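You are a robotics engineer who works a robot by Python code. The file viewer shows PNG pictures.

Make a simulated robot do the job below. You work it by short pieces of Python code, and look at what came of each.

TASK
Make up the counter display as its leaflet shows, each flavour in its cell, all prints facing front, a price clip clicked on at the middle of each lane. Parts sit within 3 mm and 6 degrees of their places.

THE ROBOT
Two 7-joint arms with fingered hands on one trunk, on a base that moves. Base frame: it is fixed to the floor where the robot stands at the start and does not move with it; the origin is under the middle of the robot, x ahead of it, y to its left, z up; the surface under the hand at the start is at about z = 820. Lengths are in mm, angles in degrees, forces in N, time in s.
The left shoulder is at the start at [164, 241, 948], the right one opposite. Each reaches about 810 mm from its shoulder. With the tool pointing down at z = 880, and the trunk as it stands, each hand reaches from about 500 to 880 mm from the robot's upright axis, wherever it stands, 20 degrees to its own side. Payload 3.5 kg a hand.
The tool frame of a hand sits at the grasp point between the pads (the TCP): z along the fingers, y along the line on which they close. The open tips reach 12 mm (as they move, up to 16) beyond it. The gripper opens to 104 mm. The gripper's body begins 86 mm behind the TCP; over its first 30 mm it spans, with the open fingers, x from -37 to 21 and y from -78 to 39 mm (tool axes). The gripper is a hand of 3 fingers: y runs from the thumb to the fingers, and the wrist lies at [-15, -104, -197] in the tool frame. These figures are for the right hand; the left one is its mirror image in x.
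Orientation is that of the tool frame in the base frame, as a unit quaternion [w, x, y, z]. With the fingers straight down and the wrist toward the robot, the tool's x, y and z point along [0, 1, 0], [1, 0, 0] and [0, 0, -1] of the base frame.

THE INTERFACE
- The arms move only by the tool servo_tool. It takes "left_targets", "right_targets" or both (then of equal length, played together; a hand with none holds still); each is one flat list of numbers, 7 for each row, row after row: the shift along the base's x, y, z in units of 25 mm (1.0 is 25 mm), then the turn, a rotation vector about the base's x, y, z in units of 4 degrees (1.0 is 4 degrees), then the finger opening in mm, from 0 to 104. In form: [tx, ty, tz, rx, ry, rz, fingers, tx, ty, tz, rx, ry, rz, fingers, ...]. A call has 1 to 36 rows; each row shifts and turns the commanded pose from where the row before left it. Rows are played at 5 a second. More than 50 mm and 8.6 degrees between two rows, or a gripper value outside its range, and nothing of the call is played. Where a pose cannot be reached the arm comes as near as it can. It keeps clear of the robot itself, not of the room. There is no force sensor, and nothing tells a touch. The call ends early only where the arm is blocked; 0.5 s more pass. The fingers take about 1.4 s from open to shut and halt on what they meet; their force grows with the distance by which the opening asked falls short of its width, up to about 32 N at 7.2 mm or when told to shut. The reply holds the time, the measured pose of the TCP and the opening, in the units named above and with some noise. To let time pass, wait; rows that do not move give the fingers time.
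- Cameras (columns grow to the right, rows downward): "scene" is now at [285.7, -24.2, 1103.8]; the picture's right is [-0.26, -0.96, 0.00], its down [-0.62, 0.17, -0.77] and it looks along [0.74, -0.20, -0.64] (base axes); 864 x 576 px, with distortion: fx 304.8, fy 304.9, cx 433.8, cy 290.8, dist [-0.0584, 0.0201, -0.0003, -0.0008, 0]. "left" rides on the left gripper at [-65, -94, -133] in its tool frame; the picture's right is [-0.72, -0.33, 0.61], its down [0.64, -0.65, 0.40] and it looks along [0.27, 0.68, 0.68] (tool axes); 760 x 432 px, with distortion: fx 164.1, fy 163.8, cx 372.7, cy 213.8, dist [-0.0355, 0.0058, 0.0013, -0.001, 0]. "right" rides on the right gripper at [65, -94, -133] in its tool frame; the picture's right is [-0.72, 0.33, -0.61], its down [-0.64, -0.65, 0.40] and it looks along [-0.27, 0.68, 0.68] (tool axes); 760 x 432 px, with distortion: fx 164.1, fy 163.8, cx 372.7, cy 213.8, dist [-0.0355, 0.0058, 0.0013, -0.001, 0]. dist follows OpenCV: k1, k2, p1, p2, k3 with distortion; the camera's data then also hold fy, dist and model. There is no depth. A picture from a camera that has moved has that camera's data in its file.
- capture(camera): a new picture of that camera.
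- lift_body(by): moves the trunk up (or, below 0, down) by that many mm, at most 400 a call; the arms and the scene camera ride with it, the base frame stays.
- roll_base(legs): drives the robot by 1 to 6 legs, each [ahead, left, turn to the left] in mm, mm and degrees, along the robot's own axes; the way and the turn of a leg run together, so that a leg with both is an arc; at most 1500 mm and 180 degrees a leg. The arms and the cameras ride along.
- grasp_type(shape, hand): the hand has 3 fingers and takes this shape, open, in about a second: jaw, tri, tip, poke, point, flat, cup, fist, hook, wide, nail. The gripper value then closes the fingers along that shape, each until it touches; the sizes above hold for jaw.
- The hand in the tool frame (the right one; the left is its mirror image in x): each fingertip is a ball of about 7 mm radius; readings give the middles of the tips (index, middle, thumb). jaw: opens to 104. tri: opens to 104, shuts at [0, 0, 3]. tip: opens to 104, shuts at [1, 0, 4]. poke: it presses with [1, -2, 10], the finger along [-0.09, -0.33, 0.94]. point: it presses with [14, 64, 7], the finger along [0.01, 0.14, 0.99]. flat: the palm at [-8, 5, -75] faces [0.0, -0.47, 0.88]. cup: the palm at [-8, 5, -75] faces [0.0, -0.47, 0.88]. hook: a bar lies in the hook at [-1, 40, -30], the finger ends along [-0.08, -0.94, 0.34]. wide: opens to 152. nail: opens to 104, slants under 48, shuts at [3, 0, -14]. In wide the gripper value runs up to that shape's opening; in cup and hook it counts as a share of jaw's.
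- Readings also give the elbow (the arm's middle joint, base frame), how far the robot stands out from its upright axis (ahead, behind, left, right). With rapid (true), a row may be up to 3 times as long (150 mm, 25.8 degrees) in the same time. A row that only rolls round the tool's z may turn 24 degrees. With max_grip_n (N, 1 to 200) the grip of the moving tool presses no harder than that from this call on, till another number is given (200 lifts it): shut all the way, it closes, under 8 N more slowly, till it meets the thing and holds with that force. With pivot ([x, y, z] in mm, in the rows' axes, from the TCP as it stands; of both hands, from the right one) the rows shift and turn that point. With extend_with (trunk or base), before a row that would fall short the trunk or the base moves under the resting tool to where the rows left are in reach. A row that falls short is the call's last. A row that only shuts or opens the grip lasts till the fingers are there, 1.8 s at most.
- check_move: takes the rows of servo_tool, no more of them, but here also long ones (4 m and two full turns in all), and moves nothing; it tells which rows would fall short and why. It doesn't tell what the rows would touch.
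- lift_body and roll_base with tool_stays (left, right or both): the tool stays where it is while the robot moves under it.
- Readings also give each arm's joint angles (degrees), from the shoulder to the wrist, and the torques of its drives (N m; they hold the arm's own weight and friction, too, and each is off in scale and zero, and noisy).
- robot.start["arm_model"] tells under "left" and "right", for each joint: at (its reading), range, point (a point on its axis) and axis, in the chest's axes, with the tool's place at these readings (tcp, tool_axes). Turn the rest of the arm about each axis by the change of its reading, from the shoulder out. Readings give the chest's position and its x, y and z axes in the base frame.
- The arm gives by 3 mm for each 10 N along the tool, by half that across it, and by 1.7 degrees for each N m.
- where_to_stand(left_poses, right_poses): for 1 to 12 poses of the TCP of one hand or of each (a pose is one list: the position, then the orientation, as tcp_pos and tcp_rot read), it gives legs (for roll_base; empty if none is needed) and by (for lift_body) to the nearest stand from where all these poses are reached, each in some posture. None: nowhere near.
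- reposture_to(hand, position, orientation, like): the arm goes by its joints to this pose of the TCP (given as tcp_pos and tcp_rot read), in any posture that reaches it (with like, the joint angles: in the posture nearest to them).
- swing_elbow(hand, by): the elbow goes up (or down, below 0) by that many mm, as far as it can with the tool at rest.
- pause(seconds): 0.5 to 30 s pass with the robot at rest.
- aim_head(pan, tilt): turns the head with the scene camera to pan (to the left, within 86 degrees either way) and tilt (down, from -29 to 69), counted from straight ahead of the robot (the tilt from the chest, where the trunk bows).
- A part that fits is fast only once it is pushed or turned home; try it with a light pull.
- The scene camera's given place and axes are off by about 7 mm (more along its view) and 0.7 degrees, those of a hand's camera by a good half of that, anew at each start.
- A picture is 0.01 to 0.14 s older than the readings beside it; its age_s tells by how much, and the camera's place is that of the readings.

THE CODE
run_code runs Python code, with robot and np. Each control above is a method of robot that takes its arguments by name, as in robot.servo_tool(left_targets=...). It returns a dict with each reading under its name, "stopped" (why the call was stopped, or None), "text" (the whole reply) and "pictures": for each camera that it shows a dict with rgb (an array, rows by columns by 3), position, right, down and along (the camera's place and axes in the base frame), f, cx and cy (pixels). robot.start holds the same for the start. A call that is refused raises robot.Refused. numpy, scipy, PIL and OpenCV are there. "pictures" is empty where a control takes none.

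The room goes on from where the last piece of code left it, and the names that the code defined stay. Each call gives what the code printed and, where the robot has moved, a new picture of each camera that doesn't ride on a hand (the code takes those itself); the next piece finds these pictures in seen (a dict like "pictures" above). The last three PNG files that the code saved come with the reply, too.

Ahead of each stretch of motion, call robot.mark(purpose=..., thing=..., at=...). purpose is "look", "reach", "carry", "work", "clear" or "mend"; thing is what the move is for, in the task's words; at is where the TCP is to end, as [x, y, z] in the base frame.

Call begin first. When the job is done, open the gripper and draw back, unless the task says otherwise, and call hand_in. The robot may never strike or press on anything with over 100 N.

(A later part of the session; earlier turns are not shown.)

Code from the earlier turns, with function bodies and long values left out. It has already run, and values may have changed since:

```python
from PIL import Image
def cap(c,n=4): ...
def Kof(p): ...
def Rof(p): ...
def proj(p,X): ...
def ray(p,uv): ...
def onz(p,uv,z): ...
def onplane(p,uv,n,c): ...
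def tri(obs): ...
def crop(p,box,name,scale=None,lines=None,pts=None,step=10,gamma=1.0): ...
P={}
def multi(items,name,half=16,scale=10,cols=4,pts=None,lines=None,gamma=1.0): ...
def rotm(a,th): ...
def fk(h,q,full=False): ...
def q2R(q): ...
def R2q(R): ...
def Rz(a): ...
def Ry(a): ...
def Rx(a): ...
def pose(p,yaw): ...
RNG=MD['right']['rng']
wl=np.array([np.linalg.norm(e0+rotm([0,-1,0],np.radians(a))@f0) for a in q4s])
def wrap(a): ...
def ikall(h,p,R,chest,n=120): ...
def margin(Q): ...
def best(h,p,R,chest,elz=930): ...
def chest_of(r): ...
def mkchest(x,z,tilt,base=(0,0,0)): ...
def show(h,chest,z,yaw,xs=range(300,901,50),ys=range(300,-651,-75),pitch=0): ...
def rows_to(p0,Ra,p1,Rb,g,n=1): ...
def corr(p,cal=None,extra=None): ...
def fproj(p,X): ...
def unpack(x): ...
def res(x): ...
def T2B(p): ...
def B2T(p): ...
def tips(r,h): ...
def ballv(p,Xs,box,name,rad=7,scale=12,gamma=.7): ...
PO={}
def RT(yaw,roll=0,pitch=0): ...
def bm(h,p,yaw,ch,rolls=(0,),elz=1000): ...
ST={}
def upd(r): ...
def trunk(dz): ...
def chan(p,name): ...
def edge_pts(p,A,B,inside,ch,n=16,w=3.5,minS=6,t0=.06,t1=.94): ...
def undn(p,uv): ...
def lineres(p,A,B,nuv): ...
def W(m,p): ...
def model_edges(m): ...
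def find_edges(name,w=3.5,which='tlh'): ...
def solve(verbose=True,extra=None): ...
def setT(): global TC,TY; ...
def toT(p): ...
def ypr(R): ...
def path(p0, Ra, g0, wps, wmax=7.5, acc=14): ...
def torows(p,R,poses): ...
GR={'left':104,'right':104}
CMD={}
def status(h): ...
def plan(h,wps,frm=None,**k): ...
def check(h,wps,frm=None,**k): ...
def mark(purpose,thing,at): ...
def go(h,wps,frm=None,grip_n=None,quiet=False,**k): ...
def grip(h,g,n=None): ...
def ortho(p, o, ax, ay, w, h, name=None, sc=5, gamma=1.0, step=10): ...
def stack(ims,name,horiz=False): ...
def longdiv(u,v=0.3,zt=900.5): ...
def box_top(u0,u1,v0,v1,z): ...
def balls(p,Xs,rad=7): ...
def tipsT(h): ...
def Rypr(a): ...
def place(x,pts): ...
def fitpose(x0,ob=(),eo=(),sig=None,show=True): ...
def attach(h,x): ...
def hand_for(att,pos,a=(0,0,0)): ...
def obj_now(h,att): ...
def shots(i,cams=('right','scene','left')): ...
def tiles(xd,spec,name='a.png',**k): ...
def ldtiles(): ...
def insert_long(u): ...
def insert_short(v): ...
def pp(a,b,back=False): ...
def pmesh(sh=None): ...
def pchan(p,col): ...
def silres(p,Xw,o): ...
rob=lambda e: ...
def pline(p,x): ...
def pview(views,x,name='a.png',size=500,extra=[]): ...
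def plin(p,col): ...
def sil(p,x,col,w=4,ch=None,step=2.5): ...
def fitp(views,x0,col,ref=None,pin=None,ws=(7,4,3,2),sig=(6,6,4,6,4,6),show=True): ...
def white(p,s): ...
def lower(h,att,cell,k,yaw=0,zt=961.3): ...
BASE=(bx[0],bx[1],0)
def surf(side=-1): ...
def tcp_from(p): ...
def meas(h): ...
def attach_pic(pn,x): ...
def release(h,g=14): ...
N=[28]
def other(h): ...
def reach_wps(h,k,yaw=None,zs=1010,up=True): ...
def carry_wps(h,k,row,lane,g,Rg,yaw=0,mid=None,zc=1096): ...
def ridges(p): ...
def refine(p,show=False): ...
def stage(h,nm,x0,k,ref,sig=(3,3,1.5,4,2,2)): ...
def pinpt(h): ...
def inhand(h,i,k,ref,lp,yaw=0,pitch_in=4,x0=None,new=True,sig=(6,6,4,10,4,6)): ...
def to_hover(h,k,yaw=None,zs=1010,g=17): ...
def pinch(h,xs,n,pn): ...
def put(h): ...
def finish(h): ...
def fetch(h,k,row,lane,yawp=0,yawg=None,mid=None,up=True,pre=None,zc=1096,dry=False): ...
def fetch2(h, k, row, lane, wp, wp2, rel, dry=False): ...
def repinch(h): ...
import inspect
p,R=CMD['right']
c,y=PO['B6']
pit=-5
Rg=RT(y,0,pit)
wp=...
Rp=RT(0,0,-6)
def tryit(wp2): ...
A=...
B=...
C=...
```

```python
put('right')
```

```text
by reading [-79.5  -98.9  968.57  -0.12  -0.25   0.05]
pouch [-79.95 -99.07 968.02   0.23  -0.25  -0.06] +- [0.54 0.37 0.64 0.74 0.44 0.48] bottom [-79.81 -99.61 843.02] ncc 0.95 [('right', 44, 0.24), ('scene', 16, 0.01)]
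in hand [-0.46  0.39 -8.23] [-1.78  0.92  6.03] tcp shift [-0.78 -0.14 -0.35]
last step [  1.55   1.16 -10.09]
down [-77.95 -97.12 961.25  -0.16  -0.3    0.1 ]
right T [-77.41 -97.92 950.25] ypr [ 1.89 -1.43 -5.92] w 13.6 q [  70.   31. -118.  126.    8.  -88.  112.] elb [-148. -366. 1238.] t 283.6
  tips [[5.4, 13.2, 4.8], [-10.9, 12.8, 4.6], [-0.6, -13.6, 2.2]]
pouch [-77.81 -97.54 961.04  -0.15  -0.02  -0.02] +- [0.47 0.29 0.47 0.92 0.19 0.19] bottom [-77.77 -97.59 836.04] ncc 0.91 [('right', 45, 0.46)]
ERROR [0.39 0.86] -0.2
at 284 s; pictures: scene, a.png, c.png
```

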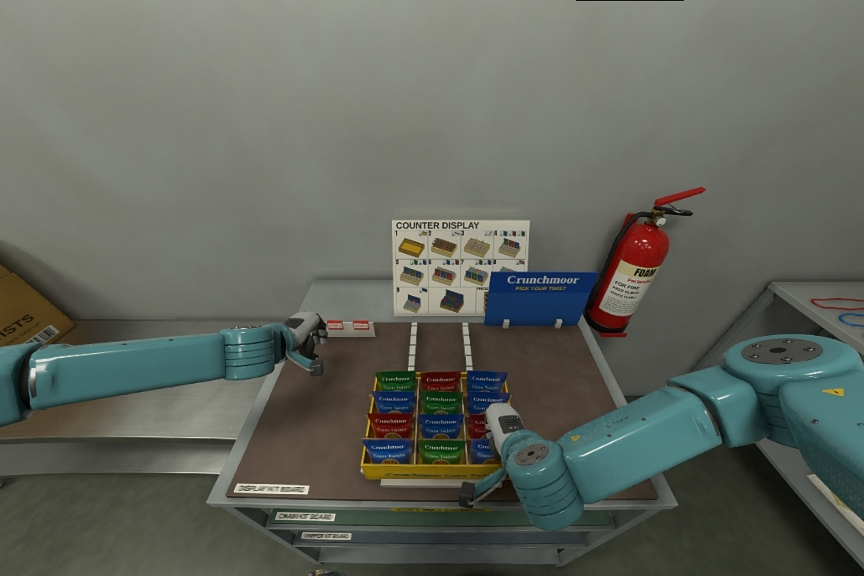

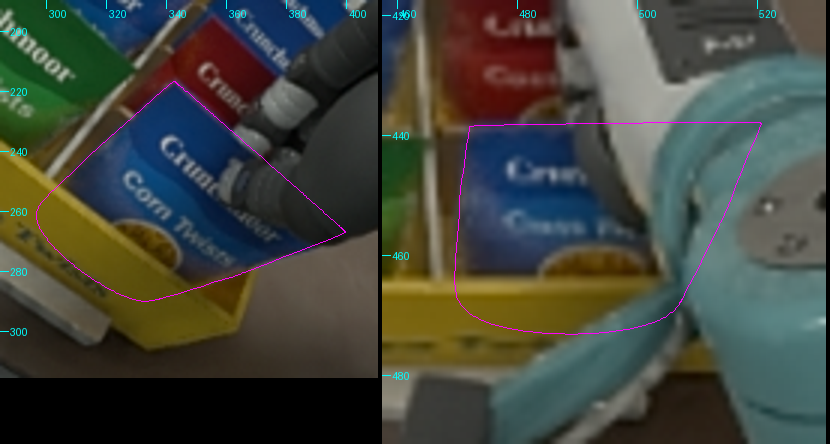

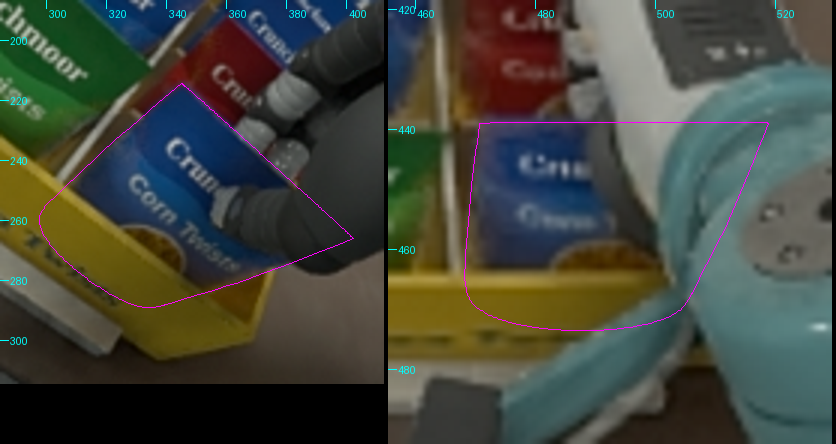

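```python
print(ST['chest position'],ST['chest axes'],ST['stands out'],ST['trunk travel left (down, up)'],ST['robot x, y, heading'])
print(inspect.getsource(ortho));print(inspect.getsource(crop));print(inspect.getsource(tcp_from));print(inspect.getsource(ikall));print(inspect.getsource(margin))
for k,p in P.items():
    if k.startswith('left') or k.startswith('right'):
        try:
            q,R=tcp_from(p);print(k,q.round(),np.round(ypr(R)),end=' | ')
        except Exception as e: pass
```

```text
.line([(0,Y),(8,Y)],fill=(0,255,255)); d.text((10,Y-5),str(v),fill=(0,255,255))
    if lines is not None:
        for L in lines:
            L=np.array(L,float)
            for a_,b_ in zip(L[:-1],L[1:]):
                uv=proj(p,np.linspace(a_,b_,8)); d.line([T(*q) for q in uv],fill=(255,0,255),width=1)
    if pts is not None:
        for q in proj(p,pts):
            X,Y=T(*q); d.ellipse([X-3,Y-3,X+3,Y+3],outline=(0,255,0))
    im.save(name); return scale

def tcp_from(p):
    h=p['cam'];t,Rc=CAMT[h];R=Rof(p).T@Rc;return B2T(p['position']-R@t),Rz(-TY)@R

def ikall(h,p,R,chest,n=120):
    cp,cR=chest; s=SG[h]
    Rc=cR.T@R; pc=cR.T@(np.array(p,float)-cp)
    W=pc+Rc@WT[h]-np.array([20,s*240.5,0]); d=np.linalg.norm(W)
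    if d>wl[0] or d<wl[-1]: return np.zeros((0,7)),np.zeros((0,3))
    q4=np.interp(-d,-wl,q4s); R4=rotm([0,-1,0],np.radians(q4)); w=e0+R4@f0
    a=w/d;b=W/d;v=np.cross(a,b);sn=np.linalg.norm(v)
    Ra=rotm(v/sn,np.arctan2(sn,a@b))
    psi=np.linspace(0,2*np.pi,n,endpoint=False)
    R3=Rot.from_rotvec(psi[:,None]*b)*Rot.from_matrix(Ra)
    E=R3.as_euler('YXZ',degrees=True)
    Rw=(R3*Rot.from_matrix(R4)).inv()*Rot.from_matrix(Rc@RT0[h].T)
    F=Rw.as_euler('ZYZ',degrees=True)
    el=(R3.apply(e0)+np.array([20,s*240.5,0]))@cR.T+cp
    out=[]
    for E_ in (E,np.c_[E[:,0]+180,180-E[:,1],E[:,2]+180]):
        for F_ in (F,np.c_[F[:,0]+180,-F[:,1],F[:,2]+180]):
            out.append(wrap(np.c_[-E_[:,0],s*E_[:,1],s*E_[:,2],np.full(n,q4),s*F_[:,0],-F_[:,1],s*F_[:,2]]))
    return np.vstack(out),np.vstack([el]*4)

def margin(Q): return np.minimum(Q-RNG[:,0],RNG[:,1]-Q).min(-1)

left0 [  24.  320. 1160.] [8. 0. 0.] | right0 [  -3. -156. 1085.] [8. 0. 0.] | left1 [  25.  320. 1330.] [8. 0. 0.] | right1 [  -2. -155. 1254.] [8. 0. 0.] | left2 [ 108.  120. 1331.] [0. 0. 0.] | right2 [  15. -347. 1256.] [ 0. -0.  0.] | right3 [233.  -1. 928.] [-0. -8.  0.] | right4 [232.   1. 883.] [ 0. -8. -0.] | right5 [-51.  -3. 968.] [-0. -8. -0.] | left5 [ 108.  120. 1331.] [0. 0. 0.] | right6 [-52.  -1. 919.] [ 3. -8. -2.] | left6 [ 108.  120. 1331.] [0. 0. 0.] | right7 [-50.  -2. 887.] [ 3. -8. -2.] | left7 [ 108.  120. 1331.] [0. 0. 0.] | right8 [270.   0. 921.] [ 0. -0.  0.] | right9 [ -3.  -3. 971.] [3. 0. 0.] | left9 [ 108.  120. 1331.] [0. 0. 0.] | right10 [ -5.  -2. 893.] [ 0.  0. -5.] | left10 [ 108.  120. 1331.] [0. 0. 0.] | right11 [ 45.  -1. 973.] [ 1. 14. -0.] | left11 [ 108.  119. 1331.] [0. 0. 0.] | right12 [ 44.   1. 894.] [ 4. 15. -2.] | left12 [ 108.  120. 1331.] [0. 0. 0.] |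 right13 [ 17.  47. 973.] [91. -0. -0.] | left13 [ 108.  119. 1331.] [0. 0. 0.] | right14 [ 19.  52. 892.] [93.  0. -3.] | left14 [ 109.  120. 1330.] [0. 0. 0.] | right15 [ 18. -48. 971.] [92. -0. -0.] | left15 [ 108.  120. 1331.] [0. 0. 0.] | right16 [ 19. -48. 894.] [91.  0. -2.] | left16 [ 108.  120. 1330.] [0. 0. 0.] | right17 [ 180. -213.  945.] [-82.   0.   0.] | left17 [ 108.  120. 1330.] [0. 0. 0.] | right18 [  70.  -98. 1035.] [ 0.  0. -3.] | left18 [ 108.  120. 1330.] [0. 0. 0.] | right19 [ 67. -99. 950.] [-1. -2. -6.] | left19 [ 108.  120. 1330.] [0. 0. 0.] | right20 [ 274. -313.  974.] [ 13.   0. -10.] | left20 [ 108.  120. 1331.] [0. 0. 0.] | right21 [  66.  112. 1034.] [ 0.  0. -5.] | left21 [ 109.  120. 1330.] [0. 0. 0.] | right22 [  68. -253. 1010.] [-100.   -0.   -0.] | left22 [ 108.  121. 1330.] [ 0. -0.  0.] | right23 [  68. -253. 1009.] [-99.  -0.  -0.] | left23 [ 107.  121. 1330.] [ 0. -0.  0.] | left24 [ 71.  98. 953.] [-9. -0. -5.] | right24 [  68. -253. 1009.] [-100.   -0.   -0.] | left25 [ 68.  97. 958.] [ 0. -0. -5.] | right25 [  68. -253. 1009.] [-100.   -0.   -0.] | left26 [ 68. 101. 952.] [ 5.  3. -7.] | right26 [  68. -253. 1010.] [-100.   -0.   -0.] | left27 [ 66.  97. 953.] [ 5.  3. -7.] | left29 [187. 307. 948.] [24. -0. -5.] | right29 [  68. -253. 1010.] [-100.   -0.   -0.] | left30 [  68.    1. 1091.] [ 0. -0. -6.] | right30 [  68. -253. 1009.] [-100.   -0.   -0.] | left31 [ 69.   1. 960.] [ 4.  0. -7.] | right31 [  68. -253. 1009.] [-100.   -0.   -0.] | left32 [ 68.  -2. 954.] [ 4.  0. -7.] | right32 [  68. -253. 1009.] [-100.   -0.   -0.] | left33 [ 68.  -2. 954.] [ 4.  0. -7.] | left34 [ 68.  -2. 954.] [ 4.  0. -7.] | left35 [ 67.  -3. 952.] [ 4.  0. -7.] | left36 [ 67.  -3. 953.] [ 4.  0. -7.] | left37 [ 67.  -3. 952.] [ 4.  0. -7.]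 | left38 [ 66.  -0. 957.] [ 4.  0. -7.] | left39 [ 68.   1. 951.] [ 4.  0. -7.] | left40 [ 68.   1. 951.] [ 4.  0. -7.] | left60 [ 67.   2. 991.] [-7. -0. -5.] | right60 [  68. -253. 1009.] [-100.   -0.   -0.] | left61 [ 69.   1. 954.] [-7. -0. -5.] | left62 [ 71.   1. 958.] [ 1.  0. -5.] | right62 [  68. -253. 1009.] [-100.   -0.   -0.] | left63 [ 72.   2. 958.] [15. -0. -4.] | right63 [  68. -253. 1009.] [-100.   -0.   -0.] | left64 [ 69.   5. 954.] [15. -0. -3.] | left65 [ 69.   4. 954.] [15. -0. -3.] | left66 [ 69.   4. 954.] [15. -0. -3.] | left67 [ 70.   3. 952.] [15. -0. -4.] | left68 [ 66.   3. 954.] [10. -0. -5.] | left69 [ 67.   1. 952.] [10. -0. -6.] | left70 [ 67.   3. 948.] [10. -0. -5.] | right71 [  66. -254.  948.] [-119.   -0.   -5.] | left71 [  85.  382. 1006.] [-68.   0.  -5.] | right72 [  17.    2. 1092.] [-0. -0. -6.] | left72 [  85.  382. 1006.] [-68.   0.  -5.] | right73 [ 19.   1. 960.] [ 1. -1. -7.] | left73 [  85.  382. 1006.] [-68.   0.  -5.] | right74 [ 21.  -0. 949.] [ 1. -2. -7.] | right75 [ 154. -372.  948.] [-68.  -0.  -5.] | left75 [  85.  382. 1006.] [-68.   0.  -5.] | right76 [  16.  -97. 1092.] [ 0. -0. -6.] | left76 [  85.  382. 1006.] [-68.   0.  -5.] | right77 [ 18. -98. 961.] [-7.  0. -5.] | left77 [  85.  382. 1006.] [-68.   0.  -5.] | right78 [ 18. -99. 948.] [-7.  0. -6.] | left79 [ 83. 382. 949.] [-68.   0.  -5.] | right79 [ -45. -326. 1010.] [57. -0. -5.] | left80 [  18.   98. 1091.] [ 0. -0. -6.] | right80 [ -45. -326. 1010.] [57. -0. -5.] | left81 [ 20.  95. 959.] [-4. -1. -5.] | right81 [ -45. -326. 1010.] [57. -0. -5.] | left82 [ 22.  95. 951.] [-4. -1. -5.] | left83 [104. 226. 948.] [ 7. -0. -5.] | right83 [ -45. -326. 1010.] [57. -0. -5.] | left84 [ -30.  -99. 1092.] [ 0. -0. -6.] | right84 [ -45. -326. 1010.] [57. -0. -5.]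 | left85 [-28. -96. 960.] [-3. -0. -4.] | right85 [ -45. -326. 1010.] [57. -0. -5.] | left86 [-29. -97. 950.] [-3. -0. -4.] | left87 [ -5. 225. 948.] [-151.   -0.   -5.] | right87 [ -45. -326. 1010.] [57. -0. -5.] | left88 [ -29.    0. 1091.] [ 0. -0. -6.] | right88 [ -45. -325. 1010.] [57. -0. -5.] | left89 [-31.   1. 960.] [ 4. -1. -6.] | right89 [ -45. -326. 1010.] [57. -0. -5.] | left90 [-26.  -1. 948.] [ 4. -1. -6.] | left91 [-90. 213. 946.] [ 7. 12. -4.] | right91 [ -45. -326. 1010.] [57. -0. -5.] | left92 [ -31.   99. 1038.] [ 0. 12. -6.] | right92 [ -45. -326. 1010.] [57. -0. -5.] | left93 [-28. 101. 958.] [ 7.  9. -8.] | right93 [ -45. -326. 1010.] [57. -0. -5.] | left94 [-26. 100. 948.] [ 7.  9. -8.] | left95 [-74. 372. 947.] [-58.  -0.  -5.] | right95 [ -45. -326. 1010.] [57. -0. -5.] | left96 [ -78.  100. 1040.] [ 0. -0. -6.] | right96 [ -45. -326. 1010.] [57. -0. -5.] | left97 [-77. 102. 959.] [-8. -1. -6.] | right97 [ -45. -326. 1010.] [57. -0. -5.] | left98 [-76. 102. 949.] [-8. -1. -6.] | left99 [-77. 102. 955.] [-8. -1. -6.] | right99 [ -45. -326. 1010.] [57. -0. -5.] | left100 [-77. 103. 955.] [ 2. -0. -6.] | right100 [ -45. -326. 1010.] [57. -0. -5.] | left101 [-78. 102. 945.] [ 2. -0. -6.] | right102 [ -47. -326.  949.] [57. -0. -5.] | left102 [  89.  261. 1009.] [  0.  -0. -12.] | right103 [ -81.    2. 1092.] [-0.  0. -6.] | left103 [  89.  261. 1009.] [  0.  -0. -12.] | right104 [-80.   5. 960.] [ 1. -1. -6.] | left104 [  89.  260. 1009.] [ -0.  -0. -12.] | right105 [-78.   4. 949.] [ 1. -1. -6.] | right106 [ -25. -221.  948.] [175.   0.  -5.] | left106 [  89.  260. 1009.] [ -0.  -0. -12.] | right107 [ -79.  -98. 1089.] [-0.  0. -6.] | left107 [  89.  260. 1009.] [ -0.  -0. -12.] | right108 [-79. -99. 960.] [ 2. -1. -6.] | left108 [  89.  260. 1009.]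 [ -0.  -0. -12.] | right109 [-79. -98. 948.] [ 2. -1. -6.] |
at 284 s; pictures: none, as the robot has not moved
```

```python
print(ST['chest position'],ST['chest axes'],ST['stands out'],ST['trunk travel left (down, up)'],ST['robot x, y, heading'])
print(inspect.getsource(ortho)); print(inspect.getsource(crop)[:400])
ims=[]
for k in ['left30','left60','left63','left102']:
    crop(P[k],(300,130,470,300),'a.png',scale=4,step=20,gamma=.7);ims.append(Image.open('a.png').copy())
stack(ims[:2],'a.png',True);stack(ims[2:],'b.png',True)
print([k for k in P if k.startswith('scene')])
```

```text
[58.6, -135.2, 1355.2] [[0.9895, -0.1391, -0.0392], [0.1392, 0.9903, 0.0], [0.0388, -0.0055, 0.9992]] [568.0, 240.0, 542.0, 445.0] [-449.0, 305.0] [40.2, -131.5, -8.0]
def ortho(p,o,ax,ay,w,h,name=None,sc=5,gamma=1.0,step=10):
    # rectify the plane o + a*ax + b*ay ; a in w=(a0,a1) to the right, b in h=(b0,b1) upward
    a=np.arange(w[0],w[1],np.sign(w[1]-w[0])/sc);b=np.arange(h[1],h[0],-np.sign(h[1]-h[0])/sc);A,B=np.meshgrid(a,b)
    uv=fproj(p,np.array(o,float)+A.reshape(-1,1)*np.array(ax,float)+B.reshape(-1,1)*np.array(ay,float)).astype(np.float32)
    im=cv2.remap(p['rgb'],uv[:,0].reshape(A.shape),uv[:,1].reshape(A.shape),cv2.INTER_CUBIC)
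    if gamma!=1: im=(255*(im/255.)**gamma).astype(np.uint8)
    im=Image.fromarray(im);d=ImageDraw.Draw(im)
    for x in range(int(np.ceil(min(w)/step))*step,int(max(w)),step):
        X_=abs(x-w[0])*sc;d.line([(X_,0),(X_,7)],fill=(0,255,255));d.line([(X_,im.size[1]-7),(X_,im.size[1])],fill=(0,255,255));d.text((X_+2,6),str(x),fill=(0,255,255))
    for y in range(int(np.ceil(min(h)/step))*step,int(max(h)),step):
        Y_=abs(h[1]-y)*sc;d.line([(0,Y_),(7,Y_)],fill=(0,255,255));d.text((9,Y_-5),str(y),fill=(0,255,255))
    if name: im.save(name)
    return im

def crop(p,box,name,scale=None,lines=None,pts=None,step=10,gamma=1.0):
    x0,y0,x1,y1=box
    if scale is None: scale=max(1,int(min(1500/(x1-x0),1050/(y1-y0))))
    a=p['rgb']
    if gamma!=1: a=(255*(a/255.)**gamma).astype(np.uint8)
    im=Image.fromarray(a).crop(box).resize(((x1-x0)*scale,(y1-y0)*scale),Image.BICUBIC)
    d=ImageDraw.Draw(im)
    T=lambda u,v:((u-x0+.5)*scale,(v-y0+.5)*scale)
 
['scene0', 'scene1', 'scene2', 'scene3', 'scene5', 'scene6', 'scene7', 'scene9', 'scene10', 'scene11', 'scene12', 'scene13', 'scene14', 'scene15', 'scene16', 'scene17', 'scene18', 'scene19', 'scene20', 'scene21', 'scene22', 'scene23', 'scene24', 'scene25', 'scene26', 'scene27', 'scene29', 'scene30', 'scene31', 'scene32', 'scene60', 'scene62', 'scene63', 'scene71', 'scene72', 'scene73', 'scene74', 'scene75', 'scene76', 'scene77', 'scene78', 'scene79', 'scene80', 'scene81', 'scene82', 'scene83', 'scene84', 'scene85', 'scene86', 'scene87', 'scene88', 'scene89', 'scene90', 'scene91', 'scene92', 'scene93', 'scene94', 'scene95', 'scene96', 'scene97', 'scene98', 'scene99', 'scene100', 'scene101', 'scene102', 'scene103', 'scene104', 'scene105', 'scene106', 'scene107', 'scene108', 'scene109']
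at 284 s; pictures: a.png, b.png
```

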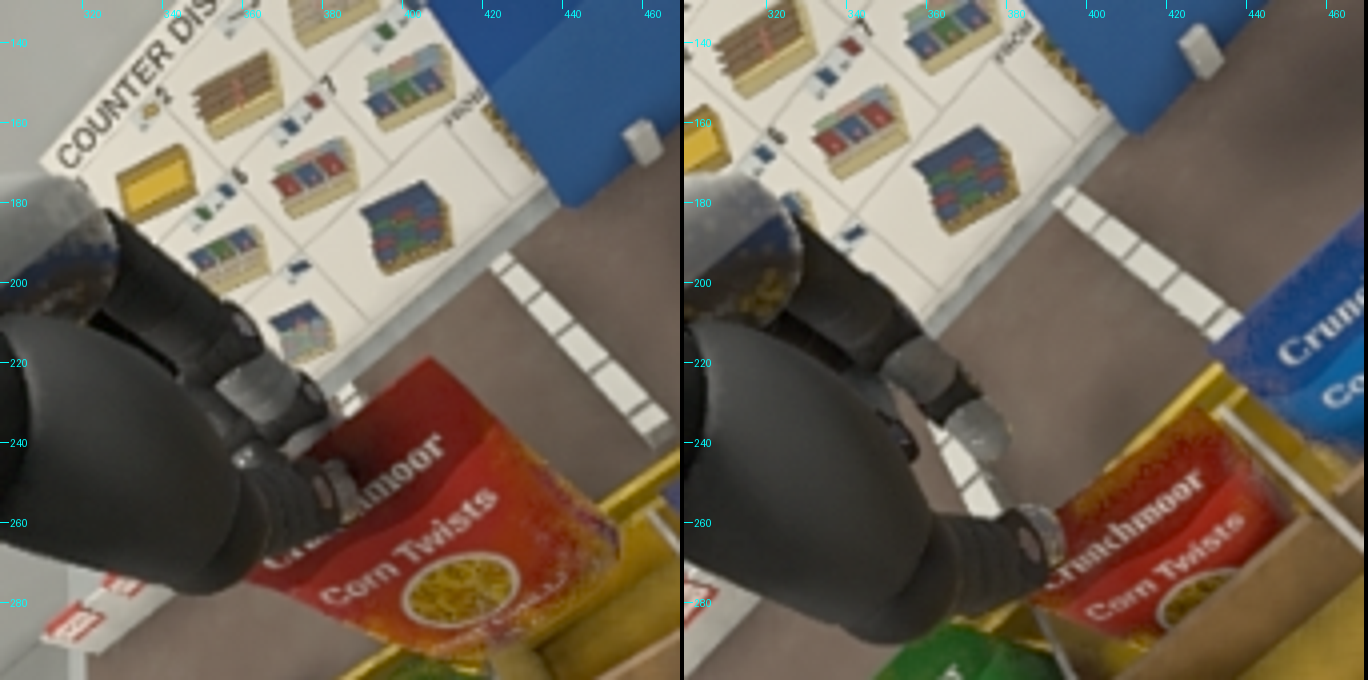

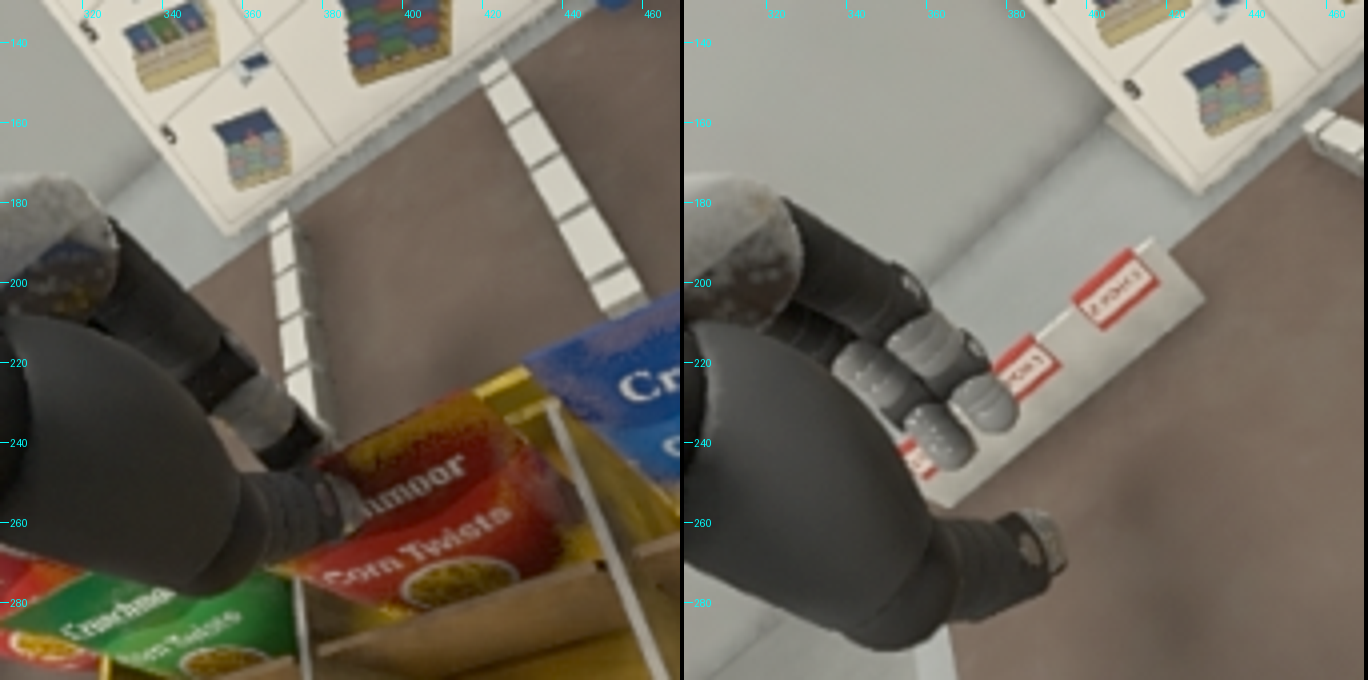

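```python
ims=[]
for i in (13,15,16):
    q,R=tcp_from(P['right%d'%i]);s=toT(P['scene%d'%i])
    ims.append(ortho(s,q+R@[6,0,0],R[:,1],-R[:,2],(70,-60),(-20,120),sc=4,gamma=.7))
stack(ims,'a.png',True)
ims=[]
for i in (71,75,17):
    q,R=tcp_from(P['right%d'%i]);s=toT(P['scene%d'%i])
    ims.append(ortho(s,q+R@[-11,0,0],R[:,1],-R[:,2],(70,-60),(-20,120),sc=4,gamma=.7))
stack(ims,'b.png',True)
ims=[]
for i in (9,18,72):
    q,R=tcp_from(P['right%d'%i]);s=toT(P['left%d'%i])
    ims.append(ortho(s,q+R@[6,0,0],R[:,1],-R[:,2],(70,-60),(-20,120),sc=4,gamma=.7))
stack(ims,'c.png',True)
```

```text
at 284 s; pictures: a.png, b.png, c.png
```

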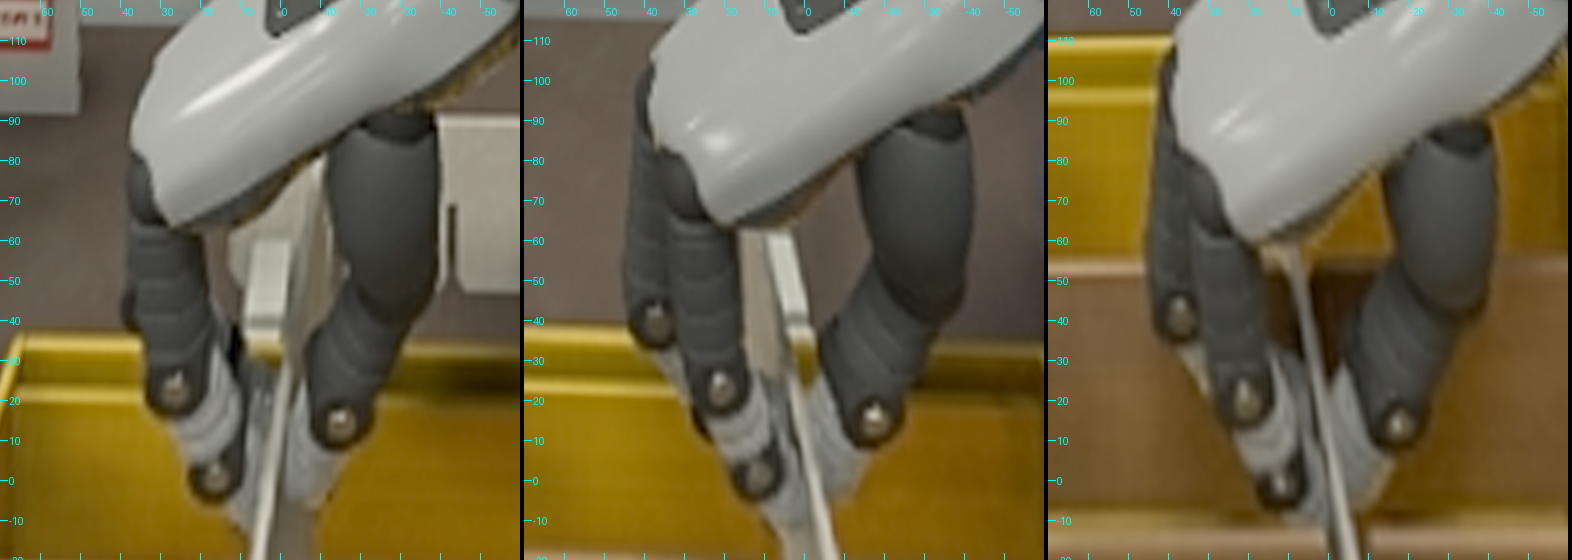

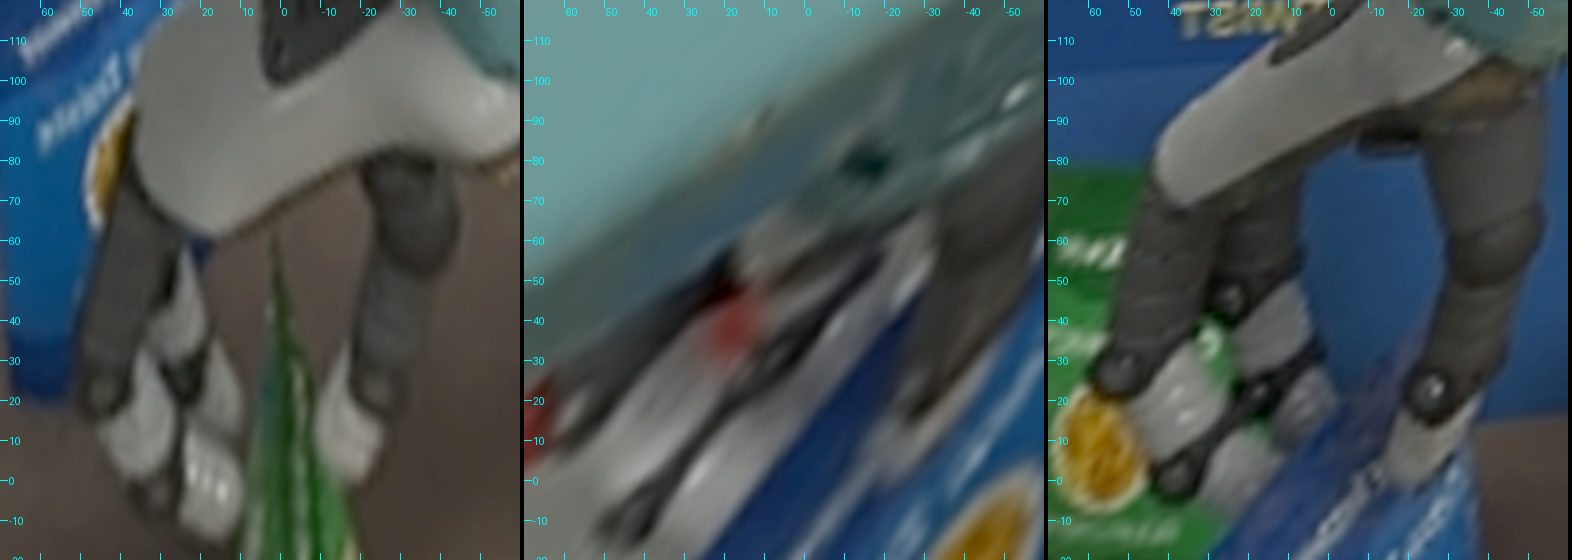

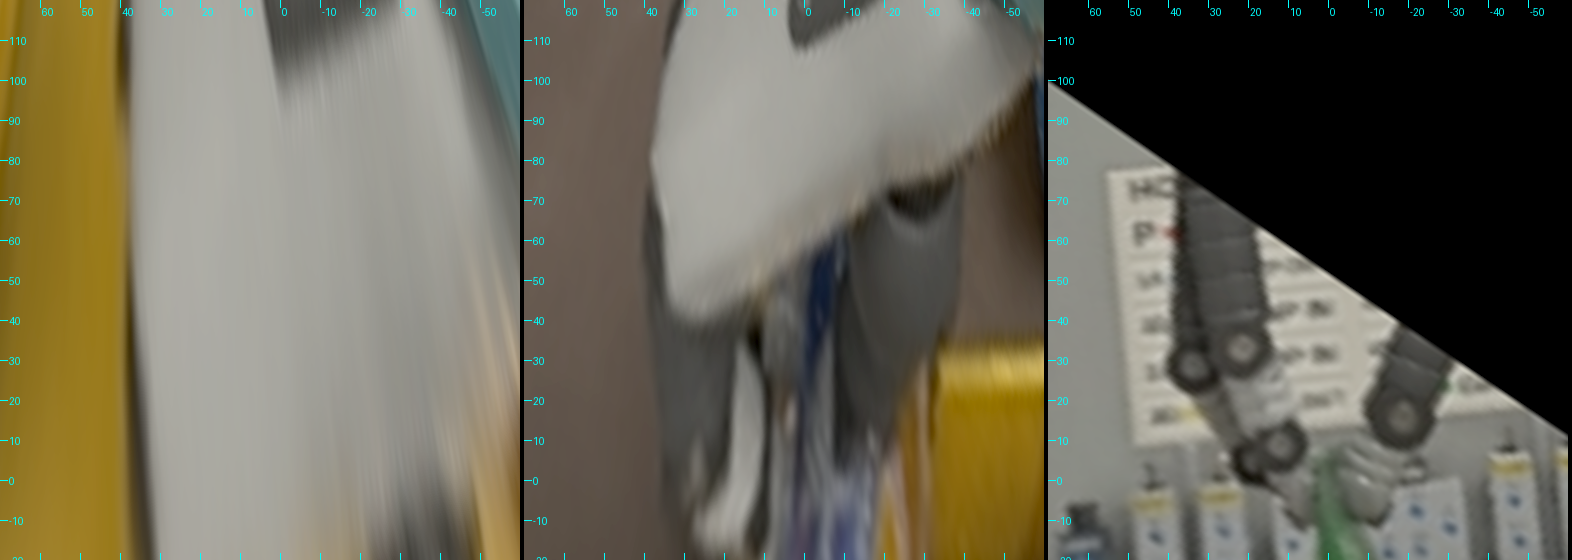

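```python
print(robot.start['chest position'],robot.start['chest axes'])
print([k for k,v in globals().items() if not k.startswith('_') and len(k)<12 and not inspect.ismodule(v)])
print(RNG, wl[0],wl[-1])
```

```text
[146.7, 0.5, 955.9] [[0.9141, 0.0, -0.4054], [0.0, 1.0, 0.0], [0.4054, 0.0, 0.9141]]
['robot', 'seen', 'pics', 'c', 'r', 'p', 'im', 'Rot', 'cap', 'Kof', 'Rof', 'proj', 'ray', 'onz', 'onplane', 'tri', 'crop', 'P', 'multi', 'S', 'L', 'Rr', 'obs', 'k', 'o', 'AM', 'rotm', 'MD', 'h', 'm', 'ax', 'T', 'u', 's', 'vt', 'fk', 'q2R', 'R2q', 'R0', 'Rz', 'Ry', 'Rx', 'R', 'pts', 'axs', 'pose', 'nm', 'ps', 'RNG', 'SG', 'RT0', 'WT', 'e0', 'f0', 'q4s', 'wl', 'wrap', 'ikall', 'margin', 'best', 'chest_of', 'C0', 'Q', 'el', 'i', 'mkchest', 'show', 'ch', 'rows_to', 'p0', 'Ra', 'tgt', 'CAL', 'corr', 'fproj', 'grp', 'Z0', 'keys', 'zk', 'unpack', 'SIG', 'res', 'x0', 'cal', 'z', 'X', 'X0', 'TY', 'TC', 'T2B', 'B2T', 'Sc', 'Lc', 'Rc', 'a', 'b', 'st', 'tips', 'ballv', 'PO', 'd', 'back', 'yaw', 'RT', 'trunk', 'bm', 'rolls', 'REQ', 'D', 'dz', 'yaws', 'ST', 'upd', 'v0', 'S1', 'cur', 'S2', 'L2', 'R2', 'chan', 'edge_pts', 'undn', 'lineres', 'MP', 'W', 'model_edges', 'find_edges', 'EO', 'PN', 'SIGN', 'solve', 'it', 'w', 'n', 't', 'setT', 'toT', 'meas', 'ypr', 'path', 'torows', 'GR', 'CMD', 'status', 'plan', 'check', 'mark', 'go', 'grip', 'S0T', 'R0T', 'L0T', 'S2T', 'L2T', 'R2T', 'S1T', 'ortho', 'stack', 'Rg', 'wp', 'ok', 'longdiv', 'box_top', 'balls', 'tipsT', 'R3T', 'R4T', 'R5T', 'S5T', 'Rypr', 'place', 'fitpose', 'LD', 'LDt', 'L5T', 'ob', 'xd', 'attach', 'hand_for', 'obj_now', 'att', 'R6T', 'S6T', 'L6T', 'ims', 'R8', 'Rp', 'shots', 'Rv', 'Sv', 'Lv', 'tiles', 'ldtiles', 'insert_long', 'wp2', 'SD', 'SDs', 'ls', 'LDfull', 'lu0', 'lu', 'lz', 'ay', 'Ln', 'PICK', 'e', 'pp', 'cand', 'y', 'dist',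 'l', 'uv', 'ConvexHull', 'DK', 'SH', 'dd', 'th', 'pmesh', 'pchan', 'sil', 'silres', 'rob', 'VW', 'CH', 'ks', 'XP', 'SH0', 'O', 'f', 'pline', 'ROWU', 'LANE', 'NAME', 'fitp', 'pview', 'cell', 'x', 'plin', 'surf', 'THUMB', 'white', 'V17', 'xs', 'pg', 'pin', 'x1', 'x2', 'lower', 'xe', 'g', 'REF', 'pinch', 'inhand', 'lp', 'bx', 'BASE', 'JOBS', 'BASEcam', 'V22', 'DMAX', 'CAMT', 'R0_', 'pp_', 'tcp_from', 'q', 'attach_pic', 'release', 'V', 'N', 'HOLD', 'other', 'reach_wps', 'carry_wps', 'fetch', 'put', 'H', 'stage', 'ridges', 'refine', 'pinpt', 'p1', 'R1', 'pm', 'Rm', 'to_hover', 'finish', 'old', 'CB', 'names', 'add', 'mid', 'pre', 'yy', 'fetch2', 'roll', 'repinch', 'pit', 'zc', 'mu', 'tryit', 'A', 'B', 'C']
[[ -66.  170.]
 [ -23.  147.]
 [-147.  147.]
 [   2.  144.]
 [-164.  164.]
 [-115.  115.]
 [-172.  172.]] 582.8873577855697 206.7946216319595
at 284 s; pictures: none, as the robot has not moved
```

```python
ft=np.poly1d(np.polyfit([0,170,400],[23.9,11.6,2.25],2))
def chestT(dz,base=BASE):
    t=max(0,ft(dz)); return mkchest(356*np.sin(np.radians(t))+3,956+dz,t,base)
print(chestT(400)[0],B2T(ST['chest position']))
for dz in (150,200,250,300,350,400):
    ch=chestT(dz);print('dz',dz)
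    for roll in (-20,-10,0,10,20):
        Rr_=RT(0,roll,-12)
        a=[best('left',(276,v,z),Rr_,ch)[0] for v in (223.5,298,372) for z in (895,)]
        a2=[best('left',(276,v,z),Rr_,ch)[0] for v in (372,) for z in (950,)]
        b=[best('left',(-103,v,z),Rr_,ch)[0] for v in (98,0,-98) for z in (915,)]
        b2=[best('left',(-103,v,z),Rr_,ch)[0] for v in (98,0,-98) for z in (1000,)]
        print('   roll',roll,np.round(a),np.round(a2),np.round(b),np.round(b2))
```

```text
[-414.3     8.15 1356.  ] [-412.83    6.68 1355.2 ]
dz 150
   roll -20 [59. 64. 69.] [70.] [-99. -99.   9.] [-99. -99.  12.]
   roll -10 [58. 61. 68.] [67.] [-99.  -3.   6.] [-99.  -1.  11.]
   roll 0 [58. 60. 65.] [63.] [-99.   3.   3.] [-99.   5.   7.]
   roll 10 [52. 57. 62.] [58.] [-99.   9.  -2.] [-99.  11.   2.]
   roll 20 [46. 51. 58.] [54.] [-5.  5. -6.] [-3. 12. -3.]
dz 200
   roll -20 [65. 69. 59.] [63.] [-99.  -3.  11.] [-99. -99.  13.]
   roll -10 [62. 69. 64.] [67.] [-99.   1.   7.] [-99.  -1.  10.]
   roll 0 [59. 67. 68.] [68.] [-99.   6.   4.] [-99.   4.   6.]
   roll 10 [55. 62. 68.] [64.] [-99.   9.  -1.] [-99.  11.   1.]
   roll 20 [51. 56. 62.] [58.] [-1.  5. -5.] [-3. 10. -3.]
dz 250
   roll -20 [59. 57. 45.] [53.] [-99.   3.  13.] [-99.  -4.  14.]
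   roll -10 [57. 61. 52.] [58.] [-99.   7.  10.] [-99.   1.  10.]
   roll 0 [54. 62. 57.] [63.] [-5. 11.  6.] [-99.   6.   6.]
   roll 10 [51. 59. 61.] [66.] [-0. 10.  3.] [-99.  12.   2.]
   roll 20 [46. 56. 62.] [63.] [ 5.  5. -1.] [-1.  8. -3.]
dz 300
   roll -20 [48. 41. 17.] [38.] [ 1. 11. 24.] [-99.   1.  15.]
   roll -10 [51. 47. 34.] [46.] [ 1. 14. 18.] [-99.   5.  11.]
   roll 0 [48. 50. 42.] [52.] [ 4. 18. 13.] [-99.  10.   7.]
   roll 10 [45. 52. 46.] [55.] [ 7. 18.  8.] [-2. 12.  2.]
   roll 20 [40. 49. 48.] [57.] [12. 14.  3.] [ 3.  8. -2.]
dz 350
   roll -20 [ 21. -99. -99.] [-99] [11. 20. 29.] [-3.  8. 21.]
   roll -10 [ 30.  19. -99.] [25.] [11. 22. 23.] [-2. 11. 15.]
   roll 0 [ 32.  29. -99.] [36.] [13. 26. 17.] [ 0. 15.  9.]
   roll 10 [31. 31. 18.] [41.] [16. 23. 11.] [ 4. 14.  5.]
   roll 20 [25. 30. 23.] [43.] [21. 18.  6.] [ 9. 10.  1.]
dz 400
   roll -20 [-99 -99 -99] [-99] [22. 30. 29.] [ 6. 15. 27.]
   roll -10 [-99 -99 -99] [-99] [21. 32. 24.] [ 6. 18. 20.]
   roll 0 [-99 -99 -99] [-99] [23. 32. 19.] [ 8. 22. 14.]
   roll 10 [-99 -99 -99] [-99] [26. 26. 13.] [12. 20.  9.]
   roll 20 [-99 -99 -99] [-99] [31. 21.  7.] [17. 15.  5.]
at 284 s; pictures: none, as the robot has not moved
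```

```python
for dz in (320,335,345):
    ch=chestT(dz)
    for roll in (5,10,15):
        Rr_=RT(0,roll,-12)
        print(dz,roll,np.round([best('left',(276,v,895),Rr_,ch)[0] for v in (223.5,298,372)]),np.round([best('left',(-103,v,z),Rr_,ch)[0] for v in (98,0,-98) for z in (915,960,995)]))
p,R=CMD['right'];wp=[(np.r_[p[:2],1005],R,15,25,22),(np.array([90,-290,1070.]),RT(0,0,-6),25,45)]
assert check('right',wp,frm=CMD['right'])
mark('clear','blue pouch',wp[-1][0]);go('right',wp,frm=CMD['right'])
mark('reach','price clip',(276,223.5,930))
r=upd(robot.lift_body(by=-65,tool_stays='both'));print(r['text'][:200]);status('left');status('right')
r=upd(robot.grasp_type(shape='tip',hand='left'));GR['left']=104;print(ST['left_fingertips'],ST['left_gripper_width'])
N[0]+=1;V=shots(N[0],('left','scene','right'));print(N[0],B2T(ST['chest position']))
s=refine(V[1]);ortho(s,(0,0,961.2),(0,1,0),(1,0,0),(160,-160),(-100,90),'a.png',sc=4.5)
stack([ortho(v,(271.5,0,0),(0,1,0),(0,0,1),(410,180),(850,915),sc=6) for v in (V[0],s,toT(P['left102']))],'b.png',False)
```

```text
320 5 [43. 45. 36.] [ 9.  3. -1. 22. 17. 14. 12.  8.  5.]
320 10 [41. 45. 39.] [11.  5.  1. 20. 15. 12.  9.  6.  3.]
320 15 [39. 45. 40.] [13.  7.  3. 17. 13.  9.  7.  3.  0.]
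335 5 [40. 38. 28.] [12.  5.  1. 24. 19. 15. 13.  9.  6.]
335 10 [39. 39. 31.] [14.  7.  3. 22. 17. 13. 10.  7.  4.]
335 15 [36. 39. 33.] [16.  9.  5. 19. 15. 11.  8.  5.  2.]
345 5 [35. 33. 18.] [13.  7.  2. 25. 20. 16. 14. 10.  7.]
345 10 [34. 34. 24.] [15.  9.  4. 22. 18. 14. 11.  8.  5.]
345 15 [32. 34. 26.] [18. 11.  7. 20. 16. 12.  8.  6.  3.]
10 rows: every row is in reach
right T [  86.83 -289.24 1069.24] ypr [-0.26 -0.15 -6.12] w 23.4 q [  95.   62. -113.  111.   39.  -50.   74.] elb [-227. -489. 1350.] t 286.8
clock: 288.6
left_tcp_pos: [589.8, 44.8, 1010.6]
left_tcp_rot: [0.079, 0.751, 0.652, 0.069]
left_gripper_width: 25.8
left_shape: jaw
left_fingertips: [[-5.3, 19.7, 2.7], [11.2, 19.2, 4.5], [-0.5, -20.
left T [  88.33  260.45 1009.95] ypr [  0.04   0.01 -12.06] w 25.8 q [  84.   60. -100.  119.   27.  -59.   81.] elb [-212.  495. 1255.] t 288.6
right T [  86.8  -289.34 1070.54] ypr [-0.3  -0.09 -5.93] w 23.4 q [ 108.   65. -112.  117.   51.  -56.   67.] elb [-230. -499. 1308.] t 288.6
[[0.5, 54.2, 4.7], [9.3, -3.0, -45.3], [0.2, -59.3, 2.6]] 94.9
110 [-401.32    6.01 1286.8 ]
at 290 s; pictures: scene, a.png, b.png
```

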